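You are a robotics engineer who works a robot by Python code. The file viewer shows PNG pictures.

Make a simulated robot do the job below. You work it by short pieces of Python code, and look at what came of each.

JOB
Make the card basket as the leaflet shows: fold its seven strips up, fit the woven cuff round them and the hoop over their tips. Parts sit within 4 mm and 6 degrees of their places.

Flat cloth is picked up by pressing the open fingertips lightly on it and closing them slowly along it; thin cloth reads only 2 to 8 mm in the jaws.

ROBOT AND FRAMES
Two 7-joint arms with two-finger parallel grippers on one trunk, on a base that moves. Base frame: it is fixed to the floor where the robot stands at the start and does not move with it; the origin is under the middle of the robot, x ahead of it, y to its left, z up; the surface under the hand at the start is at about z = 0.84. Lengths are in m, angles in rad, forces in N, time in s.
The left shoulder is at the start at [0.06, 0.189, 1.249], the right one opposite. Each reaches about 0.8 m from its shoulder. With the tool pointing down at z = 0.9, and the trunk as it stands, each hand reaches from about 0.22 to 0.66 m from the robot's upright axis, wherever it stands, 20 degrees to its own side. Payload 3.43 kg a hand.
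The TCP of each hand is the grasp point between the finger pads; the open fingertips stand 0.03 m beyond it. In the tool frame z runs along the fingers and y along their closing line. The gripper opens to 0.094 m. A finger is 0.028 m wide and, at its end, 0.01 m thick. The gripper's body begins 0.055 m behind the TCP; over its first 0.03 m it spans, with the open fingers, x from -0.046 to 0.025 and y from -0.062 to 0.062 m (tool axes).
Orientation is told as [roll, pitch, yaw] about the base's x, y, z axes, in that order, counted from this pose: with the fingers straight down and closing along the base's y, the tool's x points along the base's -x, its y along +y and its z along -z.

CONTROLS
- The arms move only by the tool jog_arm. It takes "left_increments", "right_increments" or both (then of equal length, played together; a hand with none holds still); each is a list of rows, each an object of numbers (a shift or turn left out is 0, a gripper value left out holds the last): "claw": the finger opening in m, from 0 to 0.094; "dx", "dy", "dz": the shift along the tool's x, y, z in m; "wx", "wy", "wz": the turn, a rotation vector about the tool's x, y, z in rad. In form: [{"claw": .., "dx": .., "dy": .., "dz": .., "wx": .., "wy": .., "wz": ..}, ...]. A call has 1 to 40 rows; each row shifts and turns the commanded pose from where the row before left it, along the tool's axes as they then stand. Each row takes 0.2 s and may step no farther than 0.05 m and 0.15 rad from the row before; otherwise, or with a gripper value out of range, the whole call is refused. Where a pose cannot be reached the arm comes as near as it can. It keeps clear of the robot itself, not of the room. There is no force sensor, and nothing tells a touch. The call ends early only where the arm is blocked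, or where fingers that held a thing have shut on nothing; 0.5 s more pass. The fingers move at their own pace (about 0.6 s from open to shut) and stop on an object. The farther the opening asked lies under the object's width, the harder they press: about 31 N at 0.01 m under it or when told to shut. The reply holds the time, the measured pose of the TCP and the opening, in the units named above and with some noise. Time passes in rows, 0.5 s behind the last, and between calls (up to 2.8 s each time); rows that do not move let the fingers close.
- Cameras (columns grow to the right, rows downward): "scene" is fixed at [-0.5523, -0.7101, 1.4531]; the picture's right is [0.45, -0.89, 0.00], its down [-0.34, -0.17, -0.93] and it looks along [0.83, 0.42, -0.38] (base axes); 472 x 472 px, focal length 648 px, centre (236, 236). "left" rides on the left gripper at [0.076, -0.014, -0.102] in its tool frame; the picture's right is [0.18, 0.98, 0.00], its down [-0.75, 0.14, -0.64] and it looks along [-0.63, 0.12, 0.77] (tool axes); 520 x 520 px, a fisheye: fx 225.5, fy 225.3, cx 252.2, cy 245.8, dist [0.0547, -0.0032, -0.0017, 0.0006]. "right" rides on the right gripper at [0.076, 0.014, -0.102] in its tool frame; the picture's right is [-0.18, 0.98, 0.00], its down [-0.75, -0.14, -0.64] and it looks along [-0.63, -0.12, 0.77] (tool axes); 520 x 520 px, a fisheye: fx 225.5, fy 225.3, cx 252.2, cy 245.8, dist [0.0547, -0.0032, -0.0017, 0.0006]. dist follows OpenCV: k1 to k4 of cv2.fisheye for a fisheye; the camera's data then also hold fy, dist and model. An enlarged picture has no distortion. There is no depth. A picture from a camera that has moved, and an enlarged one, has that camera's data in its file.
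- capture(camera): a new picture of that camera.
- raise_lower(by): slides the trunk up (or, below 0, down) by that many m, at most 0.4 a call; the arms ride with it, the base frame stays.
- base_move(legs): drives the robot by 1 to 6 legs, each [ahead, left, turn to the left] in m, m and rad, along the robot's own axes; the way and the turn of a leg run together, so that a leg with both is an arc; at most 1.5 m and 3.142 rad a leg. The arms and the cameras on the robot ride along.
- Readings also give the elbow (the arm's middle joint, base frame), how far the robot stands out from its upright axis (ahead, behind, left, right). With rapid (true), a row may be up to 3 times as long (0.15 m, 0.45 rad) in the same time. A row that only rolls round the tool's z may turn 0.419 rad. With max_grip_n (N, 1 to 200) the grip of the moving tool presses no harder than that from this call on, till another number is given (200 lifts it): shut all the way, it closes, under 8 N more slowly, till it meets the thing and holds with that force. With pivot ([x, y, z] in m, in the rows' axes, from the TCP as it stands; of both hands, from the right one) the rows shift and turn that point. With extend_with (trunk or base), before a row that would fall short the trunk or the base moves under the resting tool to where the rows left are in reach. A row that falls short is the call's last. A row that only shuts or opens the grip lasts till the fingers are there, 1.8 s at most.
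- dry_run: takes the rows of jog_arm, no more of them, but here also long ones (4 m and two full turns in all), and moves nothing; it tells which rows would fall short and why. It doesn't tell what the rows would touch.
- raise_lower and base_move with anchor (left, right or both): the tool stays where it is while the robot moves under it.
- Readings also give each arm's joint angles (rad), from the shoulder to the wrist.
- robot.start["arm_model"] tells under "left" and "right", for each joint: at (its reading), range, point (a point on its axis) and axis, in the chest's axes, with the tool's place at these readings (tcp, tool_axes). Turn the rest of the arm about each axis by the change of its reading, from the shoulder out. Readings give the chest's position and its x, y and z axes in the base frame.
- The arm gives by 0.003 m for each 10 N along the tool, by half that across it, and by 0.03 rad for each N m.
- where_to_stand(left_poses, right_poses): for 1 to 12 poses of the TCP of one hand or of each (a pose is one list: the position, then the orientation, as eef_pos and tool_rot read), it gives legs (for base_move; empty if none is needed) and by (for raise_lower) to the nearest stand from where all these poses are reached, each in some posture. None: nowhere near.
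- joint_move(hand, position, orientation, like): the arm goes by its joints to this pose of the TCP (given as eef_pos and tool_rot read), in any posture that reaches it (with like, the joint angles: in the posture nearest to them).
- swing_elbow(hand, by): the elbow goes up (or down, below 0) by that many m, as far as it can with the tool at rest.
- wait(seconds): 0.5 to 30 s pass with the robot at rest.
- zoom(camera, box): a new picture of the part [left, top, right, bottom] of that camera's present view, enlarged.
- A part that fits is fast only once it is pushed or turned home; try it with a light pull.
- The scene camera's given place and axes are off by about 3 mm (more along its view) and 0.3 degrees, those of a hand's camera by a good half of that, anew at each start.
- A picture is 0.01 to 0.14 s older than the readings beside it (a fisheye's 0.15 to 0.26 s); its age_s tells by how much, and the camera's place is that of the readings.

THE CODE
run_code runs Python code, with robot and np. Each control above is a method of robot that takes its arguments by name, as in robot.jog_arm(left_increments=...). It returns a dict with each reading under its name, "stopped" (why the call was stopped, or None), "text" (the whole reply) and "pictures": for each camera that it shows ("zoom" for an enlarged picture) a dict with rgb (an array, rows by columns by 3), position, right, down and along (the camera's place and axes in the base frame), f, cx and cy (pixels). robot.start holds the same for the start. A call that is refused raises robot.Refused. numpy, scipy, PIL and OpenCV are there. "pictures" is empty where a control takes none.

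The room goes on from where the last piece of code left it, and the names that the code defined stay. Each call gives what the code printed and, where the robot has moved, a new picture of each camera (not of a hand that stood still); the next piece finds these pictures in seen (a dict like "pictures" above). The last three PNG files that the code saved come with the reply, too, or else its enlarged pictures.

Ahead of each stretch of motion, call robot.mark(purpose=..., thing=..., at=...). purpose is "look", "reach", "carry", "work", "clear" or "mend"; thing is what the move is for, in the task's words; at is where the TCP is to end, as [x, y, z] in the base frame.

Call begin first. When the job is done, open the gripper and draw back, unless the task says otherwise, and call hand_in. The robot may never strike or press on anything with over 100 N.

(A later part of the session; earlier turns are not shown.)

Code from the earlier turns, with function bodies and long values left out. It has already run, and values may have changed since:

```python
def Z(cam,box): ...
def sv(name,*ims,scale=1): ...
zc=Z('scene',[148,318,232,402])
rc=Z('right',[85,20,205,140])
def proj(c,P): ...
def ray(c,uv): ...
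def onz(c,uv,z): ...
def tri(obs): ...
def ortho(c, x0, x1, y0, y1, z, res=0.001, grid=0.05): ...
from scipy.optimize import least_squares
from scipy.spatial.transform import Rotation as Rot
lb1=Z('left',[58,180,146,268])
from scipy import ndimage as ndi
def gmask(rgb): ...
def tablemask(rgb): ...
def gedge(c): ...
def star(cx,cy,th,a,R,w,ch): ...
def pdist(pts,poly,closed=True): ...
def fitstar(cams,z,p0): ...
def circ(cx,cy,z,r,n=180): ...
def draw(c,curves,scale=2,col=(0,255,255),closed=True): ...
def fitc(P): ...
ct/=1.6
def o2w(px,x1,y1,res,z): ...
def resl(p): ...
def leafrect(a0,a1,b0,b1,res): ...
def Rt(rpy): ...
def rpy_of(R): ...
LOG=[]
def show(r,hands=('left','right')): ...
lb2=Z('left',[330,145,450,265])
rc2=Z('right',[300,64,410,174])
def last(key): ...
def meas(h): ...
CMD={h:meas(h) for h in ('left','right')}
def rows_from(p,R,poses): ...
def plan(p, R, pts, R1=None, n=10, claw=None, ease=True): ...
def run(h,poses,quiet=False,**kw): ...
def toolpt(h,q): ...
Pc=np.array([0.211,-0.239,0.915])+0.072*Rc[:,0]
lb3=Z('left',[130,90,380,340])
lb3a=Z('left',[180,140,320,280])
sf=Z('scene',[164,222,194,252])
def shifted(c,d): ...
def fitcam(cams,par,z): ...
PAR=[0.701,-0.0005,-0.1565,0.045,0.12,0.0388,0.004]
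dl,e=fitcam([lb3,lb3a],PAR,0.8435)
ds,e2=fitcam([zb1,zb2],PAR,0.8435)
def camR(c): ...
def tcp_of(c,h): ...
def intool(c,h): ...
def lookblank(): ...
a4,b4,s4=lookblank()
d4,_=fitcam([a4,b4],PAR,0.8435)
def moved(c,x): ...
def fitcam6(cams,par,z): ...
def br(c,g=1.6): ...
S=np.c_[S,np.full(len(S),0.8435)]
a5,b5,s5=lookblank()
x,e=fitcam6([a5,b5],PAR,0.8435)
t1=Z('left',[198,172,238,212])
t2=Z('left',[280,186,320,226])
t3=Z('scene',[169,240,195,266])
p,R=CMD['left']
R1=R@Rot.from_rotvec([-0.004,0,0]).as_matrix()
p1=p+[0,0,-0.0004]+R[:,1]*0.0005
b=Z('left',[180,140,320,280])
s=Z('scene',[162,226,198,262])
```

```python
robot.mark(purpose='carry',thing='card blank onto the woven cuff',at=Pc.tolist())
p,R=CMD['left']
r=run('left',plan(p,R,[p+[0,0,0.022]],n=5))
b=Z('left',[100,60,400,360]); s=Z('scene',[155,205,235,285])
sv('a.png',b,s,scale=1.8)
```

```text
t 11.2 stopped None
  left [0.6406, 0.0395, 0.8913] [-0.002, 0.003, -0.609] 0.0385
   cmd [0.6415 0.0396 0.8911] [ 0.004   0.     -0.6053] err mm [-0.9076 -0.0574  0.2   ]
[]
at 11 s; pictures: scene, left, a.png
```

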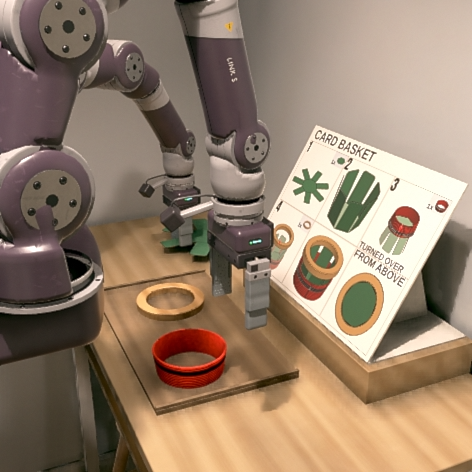

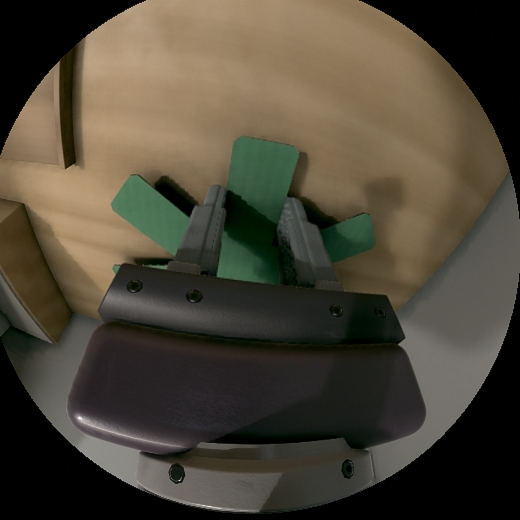

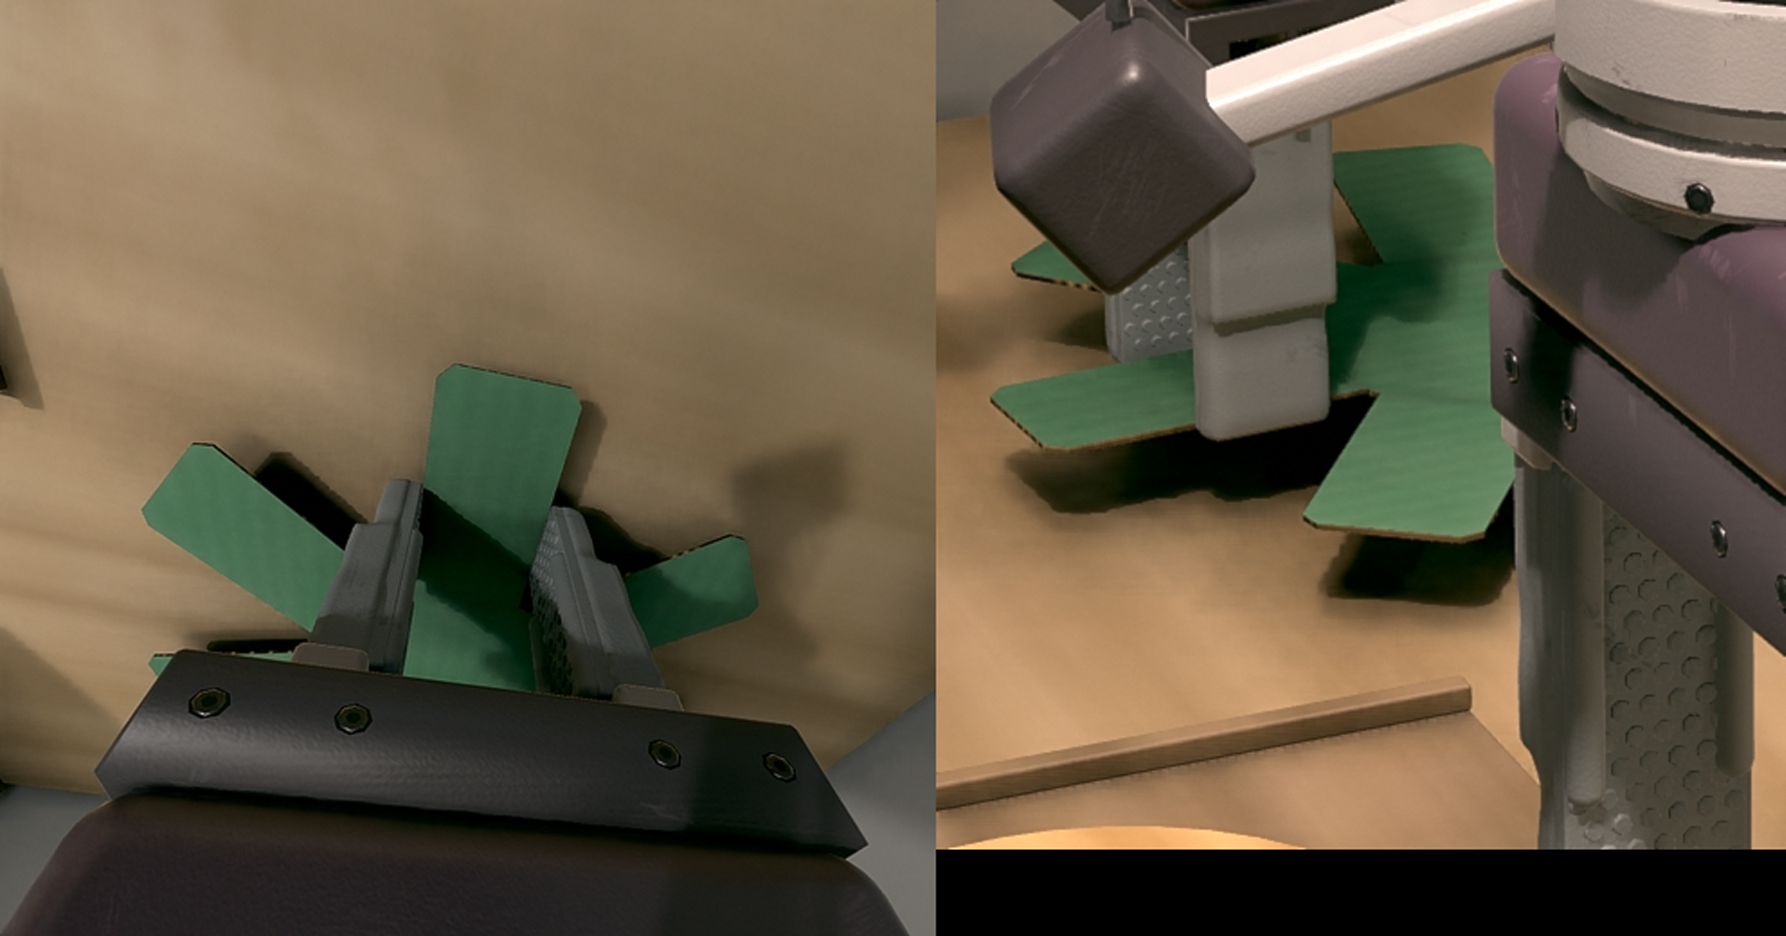

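```python
S7=star(0,0,0,0.045,0.12,0.0388,0.004); S7=np.c_[S7,np.zeros(len(S7))]
def fitblank(cams,p0,R0):
    E=[gedge(c)[::2] for c in cams]
    def f(x):
        P=S7@(Rot.from_rotvec(x[3:]).as_matrix()@R0).T+p0+x[:3]
        return np.concatenate([pdist(e,proj(c,P)) for c,e in zip(cams,E)])
    r=least_squares(f,np.zeros(6),loss='soft_l1',x_scale=0.001)
    r=least_squares(f,r.x,loss='cauchy',x_scale=0.001)
    return p0+r.x[:3],Rot.from_rotvec(r.x[3:]).as_matrix()@R0,np.median(r.fun)
pb,Rb,e=fitblank([intool(b,'left')],np.array([-0.073,0,0.03]),np.eye(3)); print(pb,Rot.from_matrix(Rb).as_rotvec(),e)
def rmask(rgb):
    a=rgb.astype(float); return (a[...,0]>2.0*a[...,1]+8)&(a[...,0]>45)
def medge(m):
    pts=[]
    r,cc=np.nonzero(m[:,1:]!=m[:,:-1]); pts.append(np.c_[cc+1.0,r+0.5])
    r,cc=np.nonzero(m[1:]!=m[:-1]); pts.append(np.c_[cc+0.5,r+1.0])
    return np.vstack(pts)
def rfit(P):
    x=fitc(P); r=least_squares(lambda x:np.hypot(P[:,0]-x[0],P[:,1]-x[1])-x[2],x,loss='cauchy',f_scale=0.0002,x_scale=0.001); return r.x
rc3=Z('right',[300,64,410,174])
for c in (rc,rc2,rc3):
    m=rmask(c['rgb']); f=ndi.binary_fill_holes(ndi.binary_closing(m,iterations=2)); hole=ndi.binary_opening(f&~m,iterations=4)
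    for z in (0.884,0.888): print('top',z,rfit(onz(c,medge(f),z)),' bottom',z-0.042,rfit(onz(c,medge(hole),z-0.042)))
zcs=shifted(zc,ds)
for z in (0.884,0.888,0.892): print(z,fitc(onz(zcs,ct,z)))
U=np.array([0.785,-0.619,0]); V=np.array([0.619,0.785,0]); Zh=np.array([0,0,1.])
p,R=CMD['left']; off=np.array([pb[0],pb[1],0])
c0=p+R@off; CC=np.array([0.211,-0.239,0.933]); Rc=Rt([0.0,0,-2.1])
cp=plan(c0,R,[0.40*U+0.42*V+0.935*Zh,0.33*U+0.30*V+0.94*Zh,CC],Rc,n=26)
carry=[(q-Rq@off,Rq,None) for q,Rq,_ in cp]
for q,_,_ in cp[::2]:
    u,v=q@U,q@V; print(round(u,3),round(v,3),round(q[2],3),'clear',round(np.hypot(max(0.53-u,0),max(v-0.2,0))-0.122,3))
print(robot.dry_run(left_increments=rows_from(p,R,carry))['text'])
```

```text
[-0.073   0.0013  0.0293] [-0.0006  0.0194 -0.0028] 0.19093585605324412
top 0.884 [ 0.2104 -0.239   0.0611]  bottom 0.842 [ 0.2102 -0.24    0.0516]
top 0.888 [ 0.211  -0.2372  0.0601]  bottom 0.846 [ 0.2107 -0.2384  0.051 ]
top 0.884 [ 0.2145 -0.2355  0.0611]  bottom 0.842 [ 0.2149 -0.2352  0.0519]
top 0.888 [ 0.2128 -0.2364  0.0602]  bottom 0.846 [ 0.2134 -0.236   0.0512]
top 0.884 [ 0.2134 -0.2359  0.0609]  bottom 0.842 [ 0.2138 -0.2358  0.0518]
top 0.888 [ 0.2117 -0.2368  0.06  ]  bottom 0.846 [ 0.2123 -0.2366  0.0511]
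0.884 [ 0.2217 -0.2318  0.0603]
0.888 [ 0.2162 -0.2352  0.0598]
0.892 [ 0.2107 -0.2386  0.0594]
0.55 0.434 0.892 clear 0.112
0.533 0.432 0.896 clear 0.11
0.501 0.424 0.905 clear 0.104
0.458 0.405 0.916 clear 0.095
0.414 0.367 0.925 clear 0.081
0.378 0.309 0.932 clear 0.065
0.353 0.242 0.935 clear 0.06
0.337 0.171 0.936 clear 0.071
0.327 0.104 0.935 clear 0.081
0.32 0.044 0.935 clear 0.088
0.317 -0.004 0.934 clear 0.091
0.315 -0.037 0.933 clear 0.093
0.314 -0.055 0.933 clear 0.094
every row is in reach
at 11 s; pictures: scene, 084_zoom.png
```

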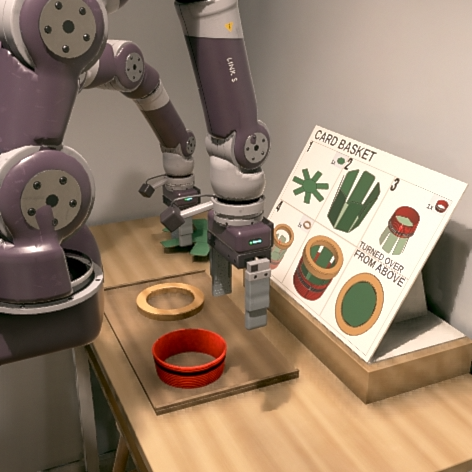

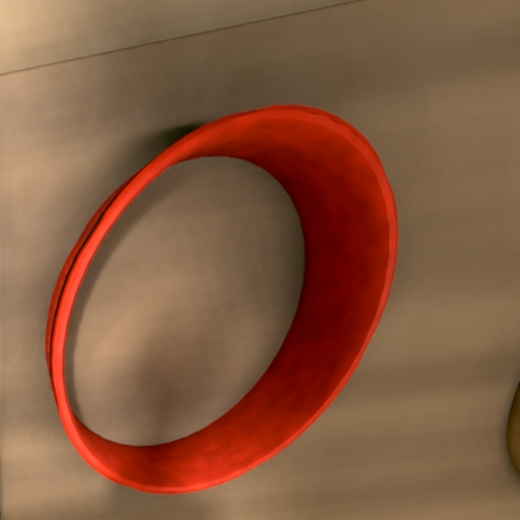

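```python
CC=np.array([0.2112,-0.237,0.933]); Rc=Rt([0.0,0,-2.1])@Rot.from_rotvec([0,-0.015,0]).as_matrix()
cp=plan(c0,R,[0.40*U+0.42*V+0.935*Zh,0.33*U+0.30*V+0.945*Zh,CC],Rc,n=26)
carry=[(q-Rq@off,Rq,None) for q,Rq,_ in cp]
r=run('left',carry+[carry[-1]])
la=Z('left',[100,60,400,360]); lb_=Z('left',[170,140,330,300]); ra=Z('right',[270,30,450,210]); sa=Z('scene',[110,270,270,430])
sv('a.png',la,lb_,scale=1.7); sv('b.png',ra,sa,scale=1.8)
```

```text
t 17.6 stopped None
  left [0.2445, -0.1722, 0.9333] [-0.002, -0.02, -2.098] 0.0385
   cmd [ 0.2469 -0.1733  0.9319] [ 0.    -0.015 -2.1  ] err mm [-2.4426  1.1091  1.3954]
[]
at 18 s; pictures: scene, left, a.png, b.png
```

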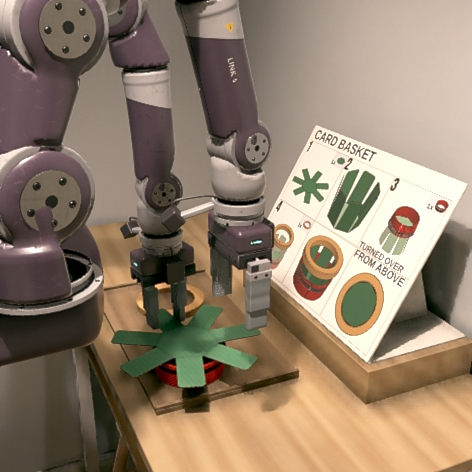

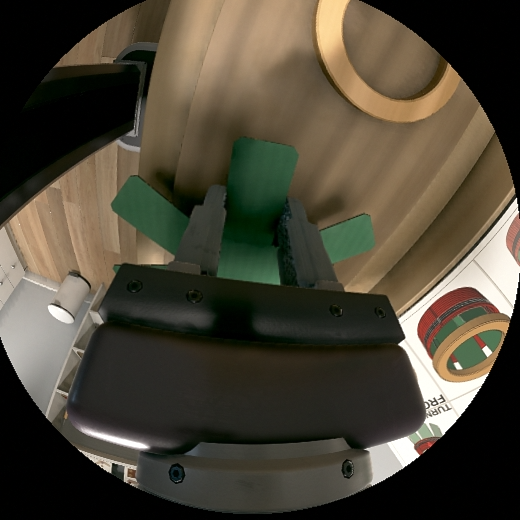

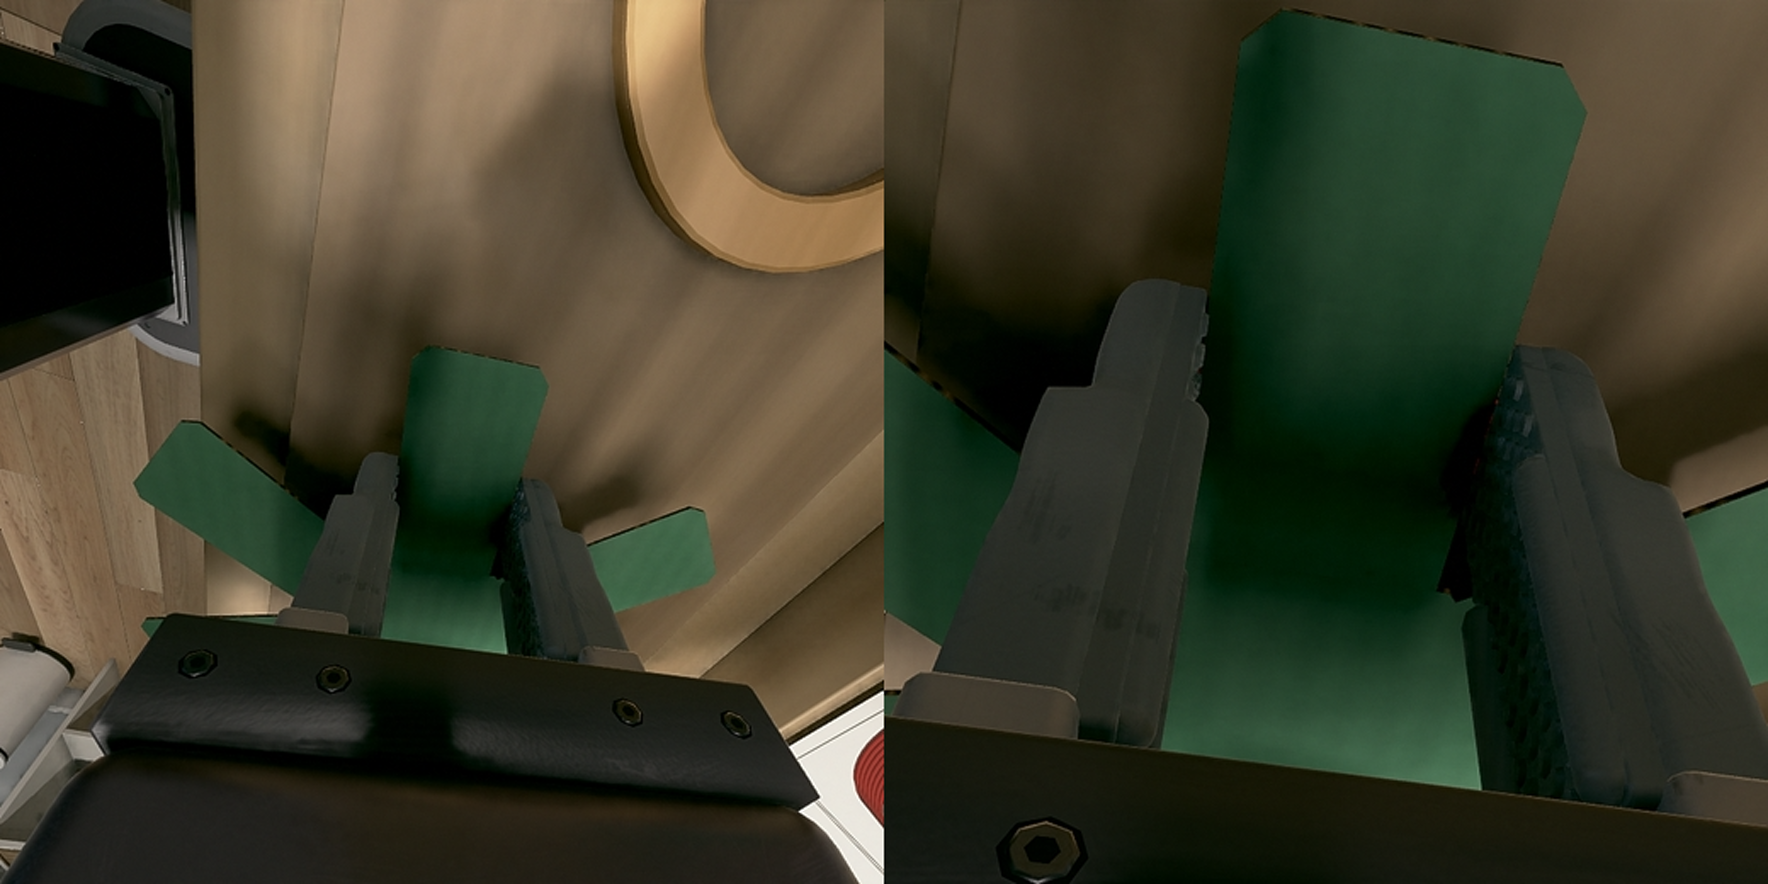

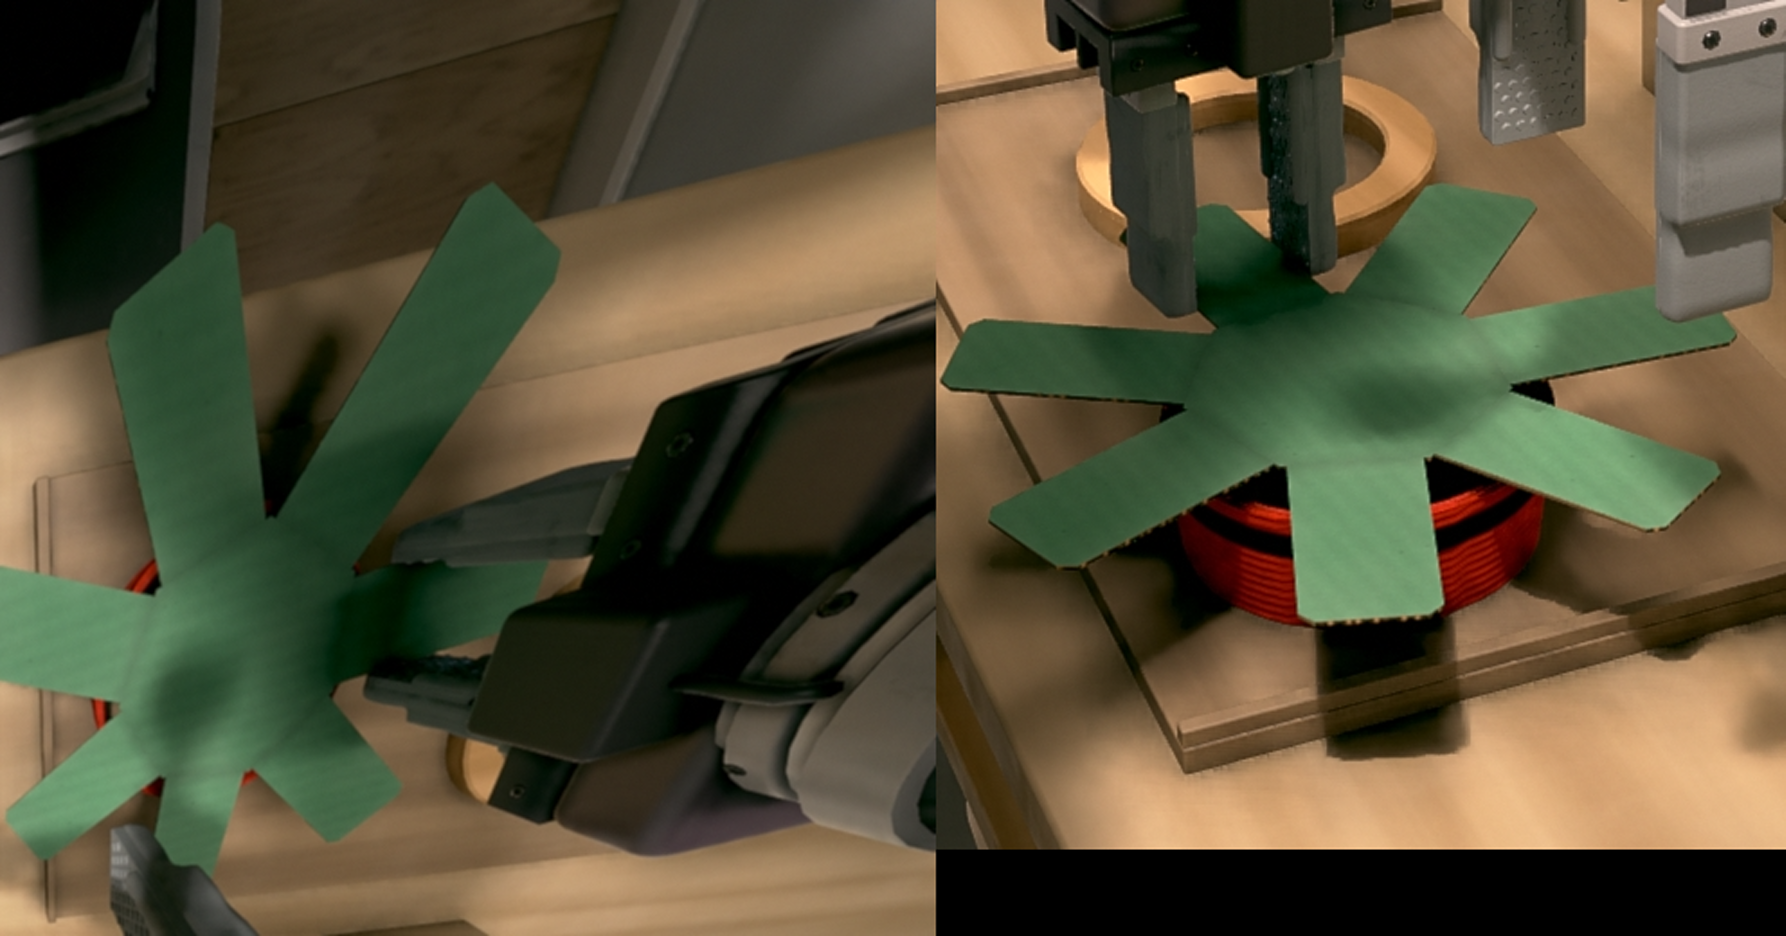

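```python
def like(c,ref):
    c=dict(c)
    for k in ('position','right','down','along'): c[k]=ref[k]
    return c
m=ndi.binary_fill_holes(ndi.binary_closing(rmask(zc['rgb'])&(zc['rgb'][...,0]>2.6*zc['rgb'][...,1].astype(float)),iterations=2)); Es=medge(m)
Et=Es[(Es[:,1]<170)&(Es[:,1]>40)]; Eb=Es[Es[:,1]>350]
m=rmask(rc3['rgb']); Er=medge(ndi.binary_fill_holes(ndi.binary_closing(m,iterations=2))); Er=Er[(Er[:,0]>170)|(Er[:,1]>450)]
def f(x):
    C=circ(*x[:4]); return np.r_[pdist(Et[::2],proj(shifted(zc,x[4:7]),C)),pdist(Er[::2],proj(rc3,C)),(x[2]-0.889)*1e4]
s=least_squares(f,[0.211,-0.237,0.889,0.06,0,0,0],loss='soft_l1',x_scale=0.001); print(s.x,np.median(s.fun)); CUF=s.x[:4]; ds2=s.x[4:7]
s=least_squares(lambda x:pdist(Eb,proj(shifted(zc,ds2),circ(CUF[0],CUF[1],x[0],x[1]))),[0.847,0.055],loss='soft_l1',x_scale=0.001); print('bottom',s.x)
def starfold(ang,a=0.045,L=0.075,w=0.0388,ch=0.004):
    P=[]
    for k in range(7):
        t=k*2*np.pi/7; u=np.array([np.cos(t),np.sin(t),0]); v=np.array([-u[1],u[0],0]); d=u*np.cos(ang[k])+np.array([0,0,np.sin(ang[k])])
        for (p,q) in [(0,-w/2),(L-ch,-w/2),(L,-w/2+ch),(L,w/2-ch),(L-ch,w/2),(0,w/2),(0,a*np.tan(np.pi/7))]:
            P.append(a*u+p*d+q*v)
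    return np.array(P)
def blankpts(x): return starfold(x[6:13])@Rot.from_euler('zxy',[x[5],x[3],x[4]]).as_matrix().T+x[:3]
def fitfold(cams,x0):
    E=[medge(ndi.binary_opening(gmask(c['rgb'])))[::3] for c in cams]
    def f(x):
        P=blankpts(x); return np.concatenate([pdist(e,proj(c,P)) for c,e in zip(cams,E)])
    r=least_squares(f,x0,loss='soft_l1',x_scale=0.001); r=least_squares(f,r.x,loss='cauchy',x_scale=0.001)
    return r.x,np.median(r.fun)
x0=np.r_[0.211,-0.237,0.906,0,0,np.pi-2.1,np.zeros(7)]
ra_=like(ra,rc3); sa_=shifted(sa,ds2)
for cams in ([ra_],[sa_],[ra_,sa_]):
    xb,e=fitfold(cams,x0); print(xb,e)
print(ra['position'],rc3['position'])
print(fitblank([intool(la,'left')],np.array([-0.073,0,0.03]),np.eye(3)))
sv('a.png',draw(ra_,[blankpts(xb),circ(*CUF)]),draw(sa_,[blankpts(xb),circ(*CUF)]))
```

```text
[ 0.2113 -0.237   0.889   0.0597 -0.0027  0.0011 -0.0053] 0.3271761919518118
bottom [0.8483 0.0542]
[ 0.1954 -0.2429  0.9339 -0.0944  0.202   1.0589  0.3386  0.0725 -0.2244 -1.0375 -0.3294  0.05    0.1352] 2.6943365721110712
[ 0.208  -0.235   0.9023  0.0096 -0.0015  1.0455  0.713   0.0094 -0.0057 -0.0137 -0.01    0.0016  0.0161] 0.42476876531880653
[ 0.2076 -0.2349  0.9024  0.0081  0.0006  1.0452  0.8331  0.0167 -0.0061 -0.0159 -0.0093  0.0038  0.0182] 0.5987800458470129
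[ 0.0996 -0.2976  1.1504] [ 0.0997 -0.2972  1.1494]
(array([-0.0739,  0.001 ,  0.0302]), array([[ 0.9995,  0.0014,  0.0322],
       [-0.0014,  1.    ,  0.002 ],
       [-0.0322, -0.0021,  0.9995]]), np.float64(0.1986560888519931))
at 18 s; pictures: a.png
```

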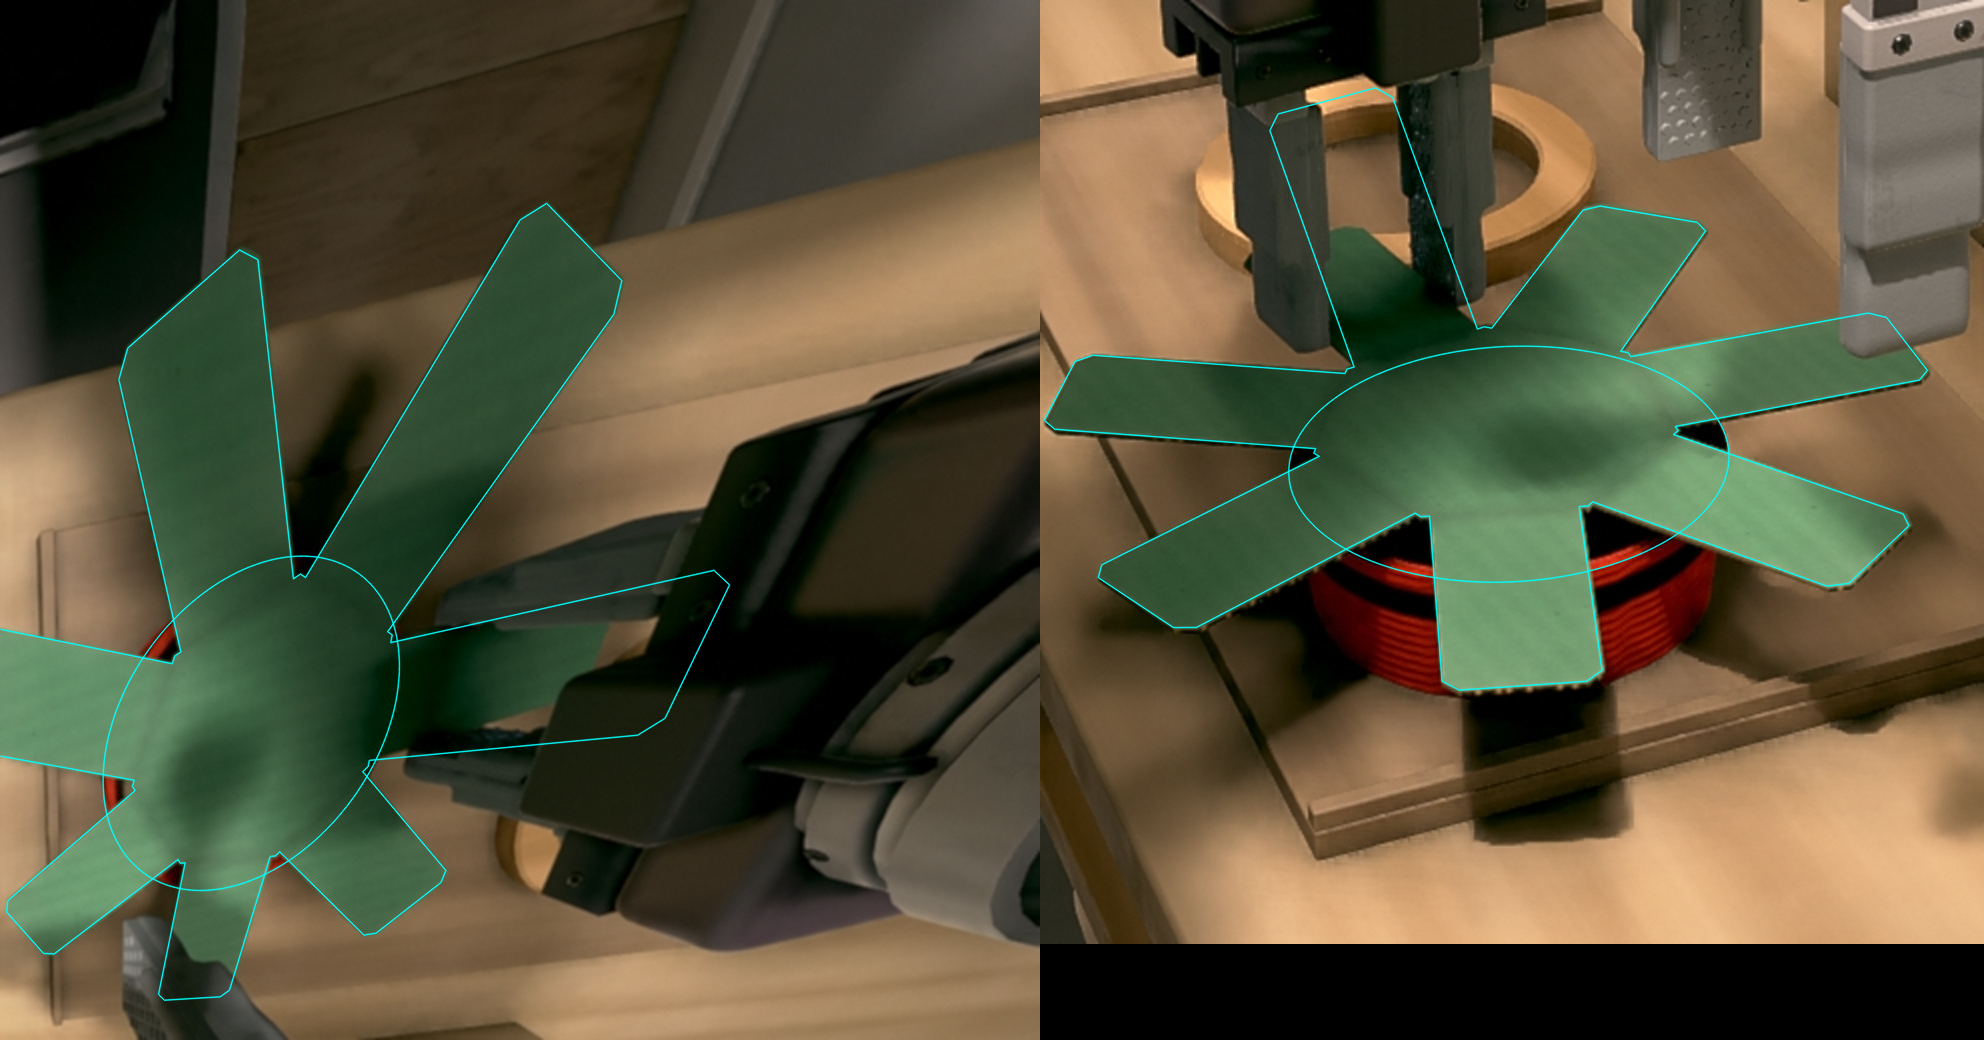

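```python
p,R=CMD['left']; d=np.array([0.0036,-0.0021,-0.0115])
ps=plan(p,R,[p+d*[1,1,0.3],p+d],n=5)
r=run('left',ps+[ps[-1]])
def fitflat(cams,x0):
    E=[medge(ndi.binary_opening(gmask(c['rgb'])))[::3] for c in cams]
    def f(x):
        P=blankpts(np.r_[x,np.zeros(7)]); return np.concatenate([pdist(e,proj(c,P)) for c,e in zip(cams,E)])
    r=least_squares(f,x0,loss='soft_l1',x_scale=0.001); r=least_squares(f,r.x,loss='cauchy',x_scale=0.001)
    return r.x,np.median(r.fun)
def lookcuff():
    ra=like(Z('right',[290,50,420,180]),rc3); sa=shifted(Z('scene',[110,270,270,430]),ds2)
    for cams in ([sa],[ra,sa]):
        x,e=fitflat(cams,[0.2113,-0.237,0.891,0,0,1.045]); print(x,e)
    P=blankpts(np.r_[x,np.zeros(7)])
    sv('a.png',draw(ra,[P,circ(*CUF)]),draw(sa,[P,circ(*CUF)])); return x
xb=lookcuff()
```

```text
t 18.9 stopped None
  left [0.2501, -0.1739, 0.9218] [-0.002, -0.02, -2.098] 0.0385
   cmd [ 0.2505 -0.1754  0.9204] [ 0.    -0.015 -2.1  ] err mm [-0.4426  1.5091  1.3954]
[]
[ 0.2114 -0.2378  0.8918  0.0044 -0.0013  1.0436] 0.4484861888818231
[ 0.2129 -0.2364  0.8906  0.0048 -0.0018  1.0429] 0.6139058067645788
at 19 s; pictures: scene, left, a.png
```

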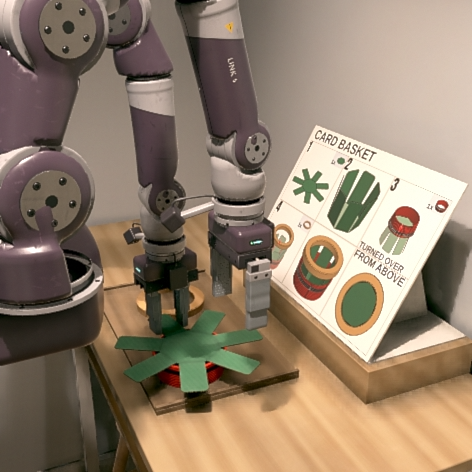

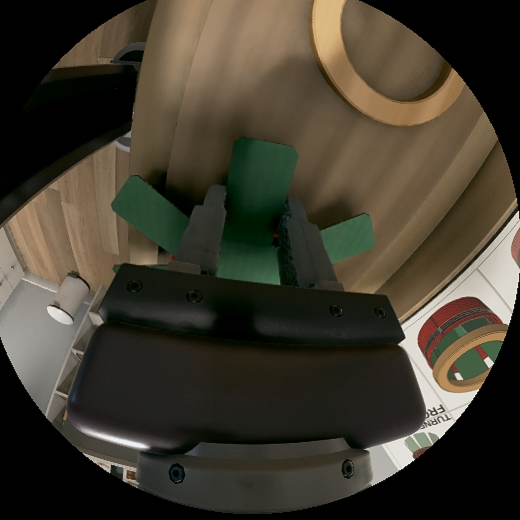

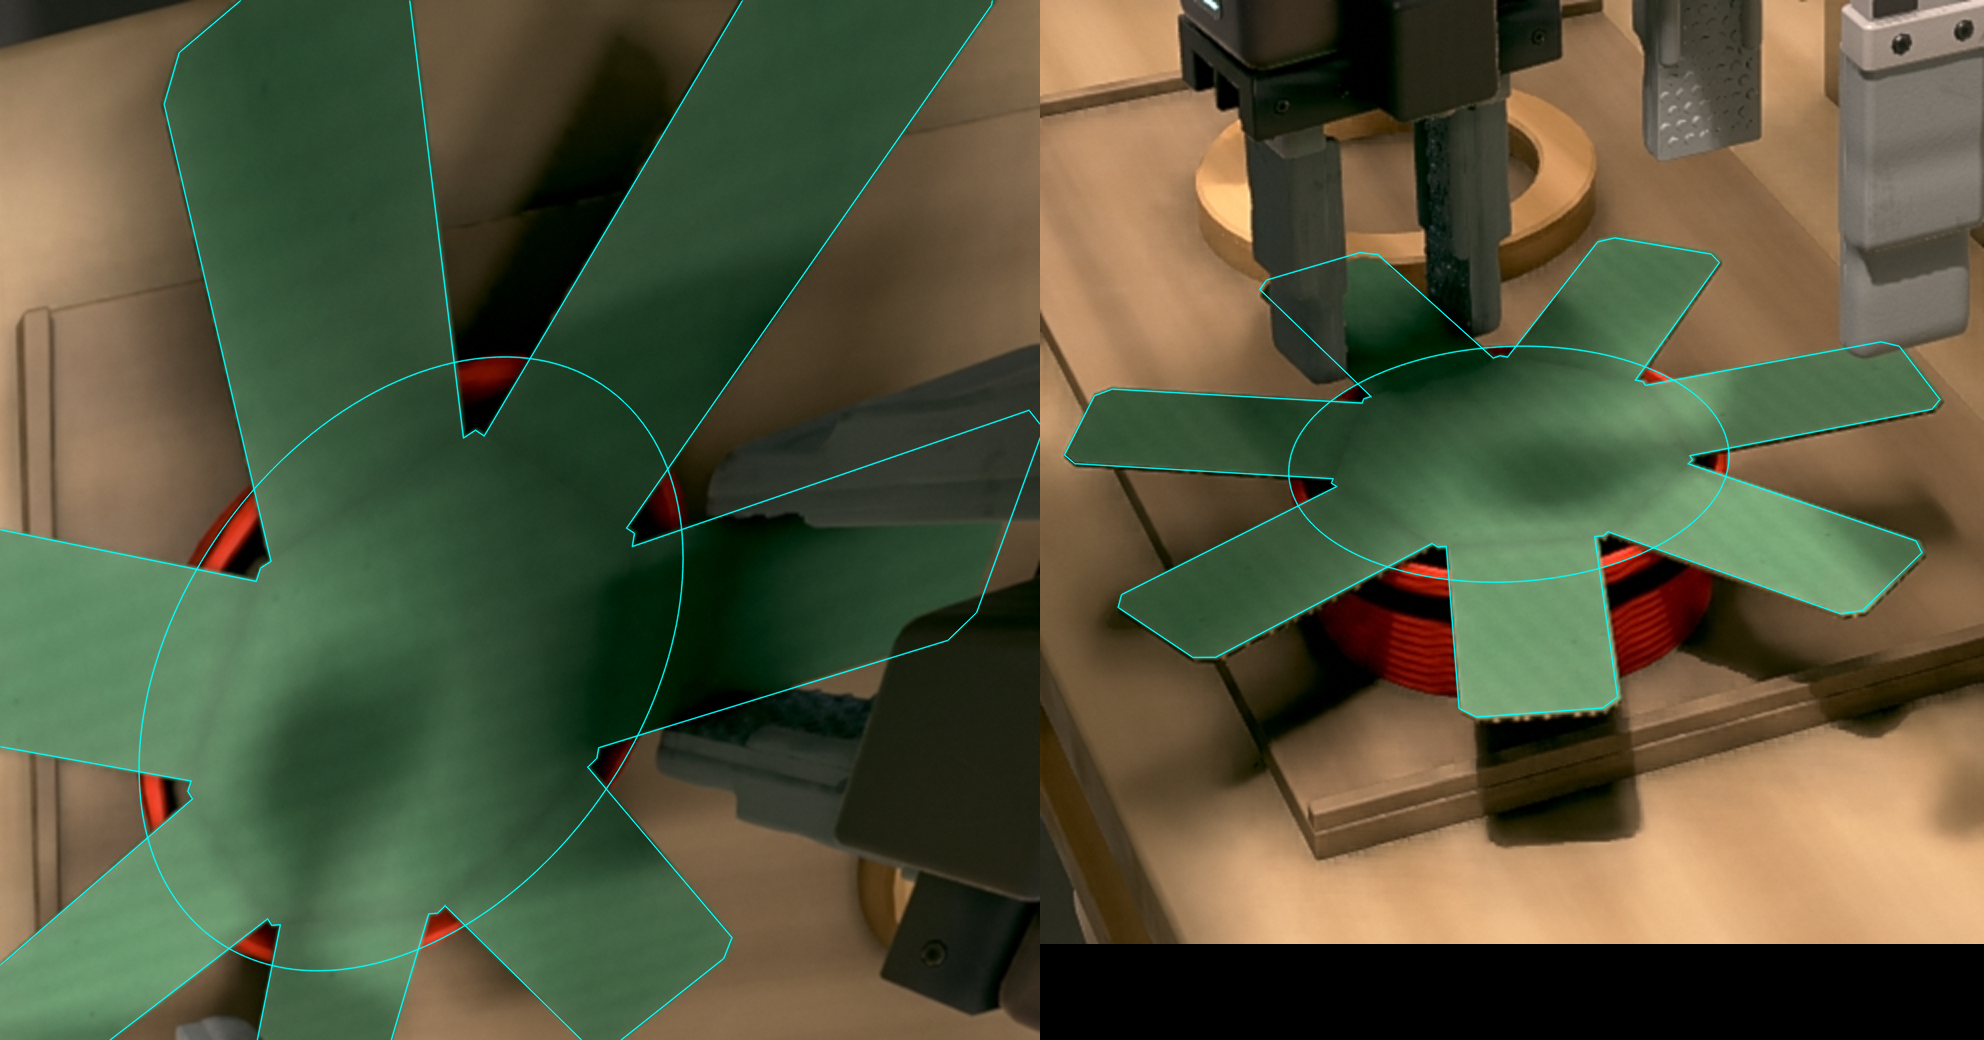

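```python
def run2(pl,pr,**kw):
    n=max(len(pl),len(pr)); pl=pl+[pl[-1]]*(n-len(pl)); pr=pr+[pr[-1]]*(n-len(pr))
    r=robot.jog_arm(left_increments=rows_from(*CMD['left'],pl),right_increments=rows_from(*CMD['right'],pr),**kw)
    CMD['left']=pl[-1][:2]; CMD['right']=pr[-1][:2]; show(r)
    for h in CMD: print('   cmd',h,CMD[h][0],rpy_of(CMD[h][1]))
    print([l for l in r['text'].split('\n') if l.split(':')[0] not in r]); return r
rs=[r for r in LOG if 'right_eef_pos' in r]
print(np.array([r['right_eef_pos'] for r in rs]),np.array([r['right_tool_rot'] for r in rs]))
CMD['right']=(np.mean([r['right_eef_pos'] for r in rs],0),Rt(np.mean([r['right_tool_rot'] for r in rs],0)))
p,R=CMD['left']; RH=Rt([0,0,-2.1]); HC=np.array([0.383,-0.091,0]); GH=HC+0.0545*RH[:,1]+[0,0,0.92]
pl=plan(p,R,[p+[0,0,0.03],GH+[-0.05,-0.01,0.035],GH],RH,n=11,claw=0.046)
q,Q=CMD['right']; RP=Rt([0,0,-0.643]); PP=np.array([0.2125,-0.2366,0.931])
pr=[(q,Q,None)]*3+plan(q,Q,[PP+[0,0,0.085],PP],RP,n=10,claw=0.044); pr.append(pr[-1])
print(robot.dry_run(left_increments=rows_from(p,R,pl+[pl[-1]]*3),right_increments=rows_from(q,Q,pr))['text'])
robot.mark(purpose='clear',thing='card blank',at=p.tolist())
r=run('left',[(p,R,0.046)])
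robot.mark(purpose='reach',thing='middle of the card blank (right hand), hoop (left hand)',at=PP.tolist())
r=run2(pl,pr)
ra=Z('right',[110,70,410,370]); sa=shifted(Z('scene',[110,270,270,430]),ds2)
for cams in ([sa],[ra]):
    x,e=fitflat(cams,[0.2113,-0.237,0.891,0,0,1.045]); print(x,e)
print(tcp_of(ra,'right')[0])
P=blankpts(np.r_[x,np.zeros(7)])
sv('a.png',draw(ra,[P,circ(*CUF)]),draw(sa,[circ(*CUF)]))
```

```text
[[ 0.1508 -0.356   1.046 ]
 [ 0.1517 -0.3546  1.0466]
 [ 0.1516 -0.3546  1.0467]
 [ 0.1517 -0.3546  1.0466]
 [ 0.1517 -0.3546  1.0466]
 [ 0.1515 -0.3546  1.0466]
 [ 0.1518 -0.3546  1.0466]
 [ 0.1501 -0.3558  1.0472]
 [ 0.1502 -0.3558  1.0472]] [[ 0.     0.003 -0.643]
 [-0.002  0.003 -0.643]
 [-0.002  0.003 -0.641]
 [-0.002  0.003 -0.643]
 [-0.002  0.003 -0.641]
 [-0.002  0.003 -0.641]
 [-0.002  0.003 -0.643]
 [ 0.     0.003 -0.641]
 [ 0.     0.003 -0.643]]
every row is in reach
t 19.7 stopped None
  left [0.2497, -0.1745, 0.9216] [0.001, -0.015, -2.098] 0.0464
   cmd [ 0.2505 -0.1754  0.9204] [ 0.    -0.015 -2.1  ] err mm [-0.8426  0.9091  1.1954]
[]
t 23.1 stopped None
  left [0.4297, -0.1172, 0.9197] [-0.005, -0.004, -2.101] 0.0464
  right [0.2121, -0.235, 0.9321] [0.0, 0.001, -0.643] 0.0435
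   cmd left [ 0.43   -0.1185  0.92  ] [ 0.   0.  -2.1]
   cmd right [ 0.2125 -0.2366  0.931 ] [ 0.     0.    -0.643]
[]
[ 0.2119 -0.2378  0.8914 -0.0006 -0.0014  1.0461] 0.3535088079536414
[ 0.2124 -0.2371  0.8913  0.0005  0.0006  1.045 ] 0.8113404128040898
[ 0.2134 -0.2353  0.9332]
at 23 s; pictures: scene, right, left, a.png
```

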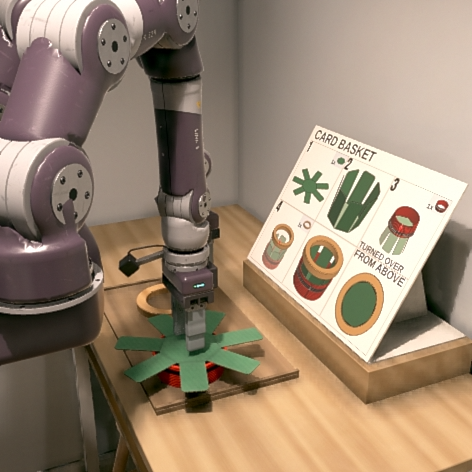

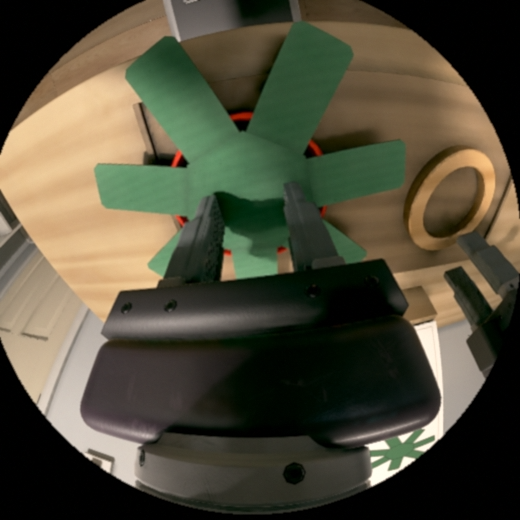

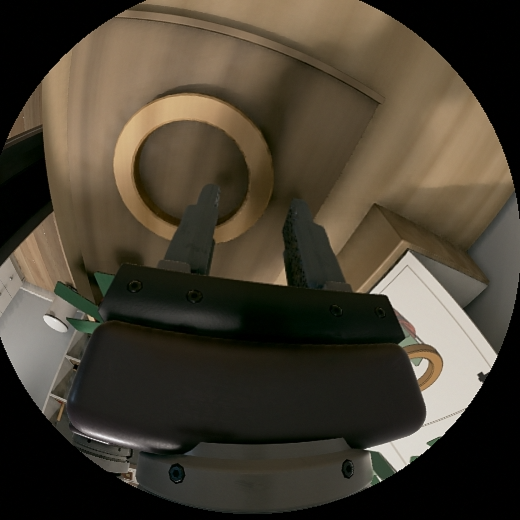

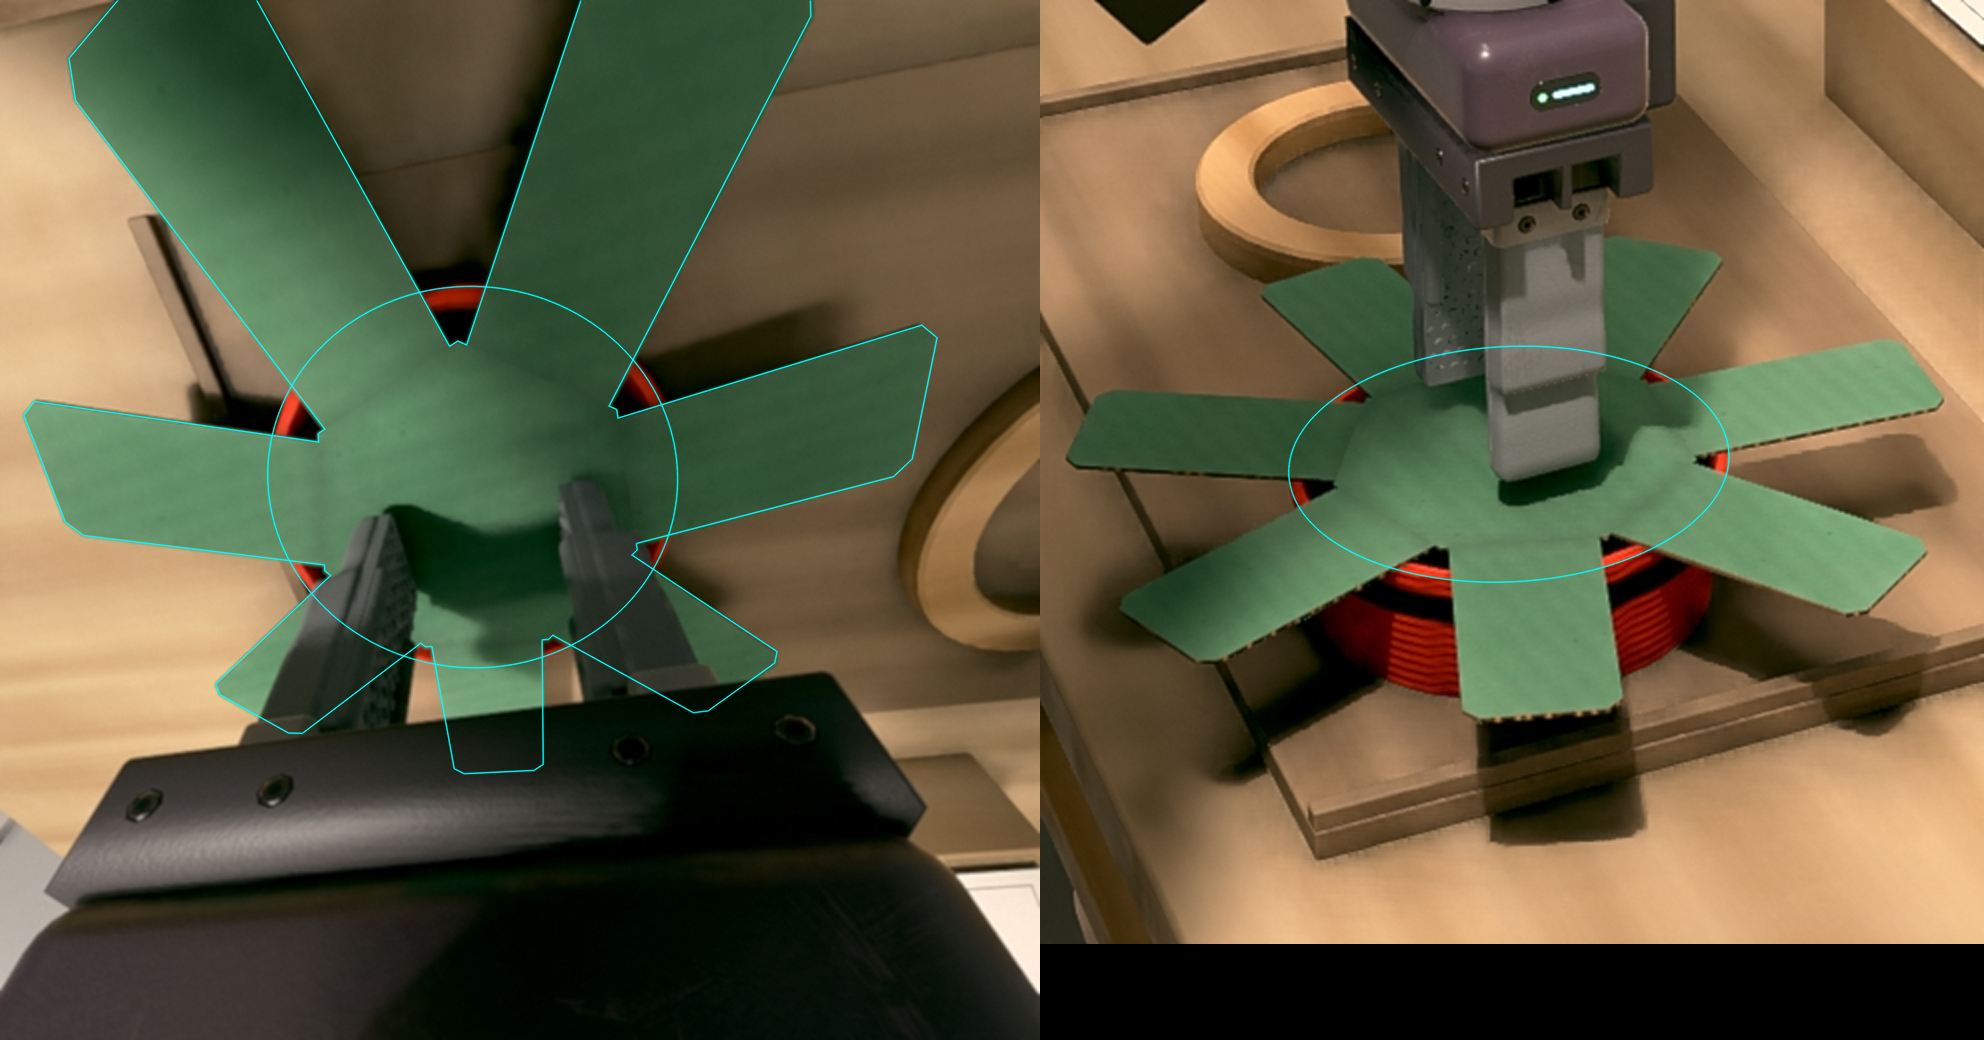

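```python
robot.mark(purpose='work',thing='seven strips of the card blank: fold them up',at=[0.2118,-0.2378,0.909])
q,Q=CMD['right']
ps=plan(q,Q,[[0.2118,-0.2378,0.926],[0.2118,-0.2378,0.909]],n=8)
r=run('right',ps+[ps[-1]])
def look2():
    ra=Z('right',[90,30,430,370]); sa=shifted(Z('scene',[120,270,260,410]),ds2)
    sv('a.png',draw(ra,[circ(*CUF)],scale=1.8),draw(sa,[circ(*CUF)])); return ra,sa
ra,sa=look2()
```

```text
t 25.2 stopped None
  right [0.2103, -0.2382, 0.9131] [0.0, 0.0, -0.642] 0.0435
   cmd [ 0.2118 -0.2378  0.909 ] [ 0.     0.    -0.643] err mm [-1.5 -0.4  4.1]
[]
at 25 s; pictures: scene, right, a.png
```

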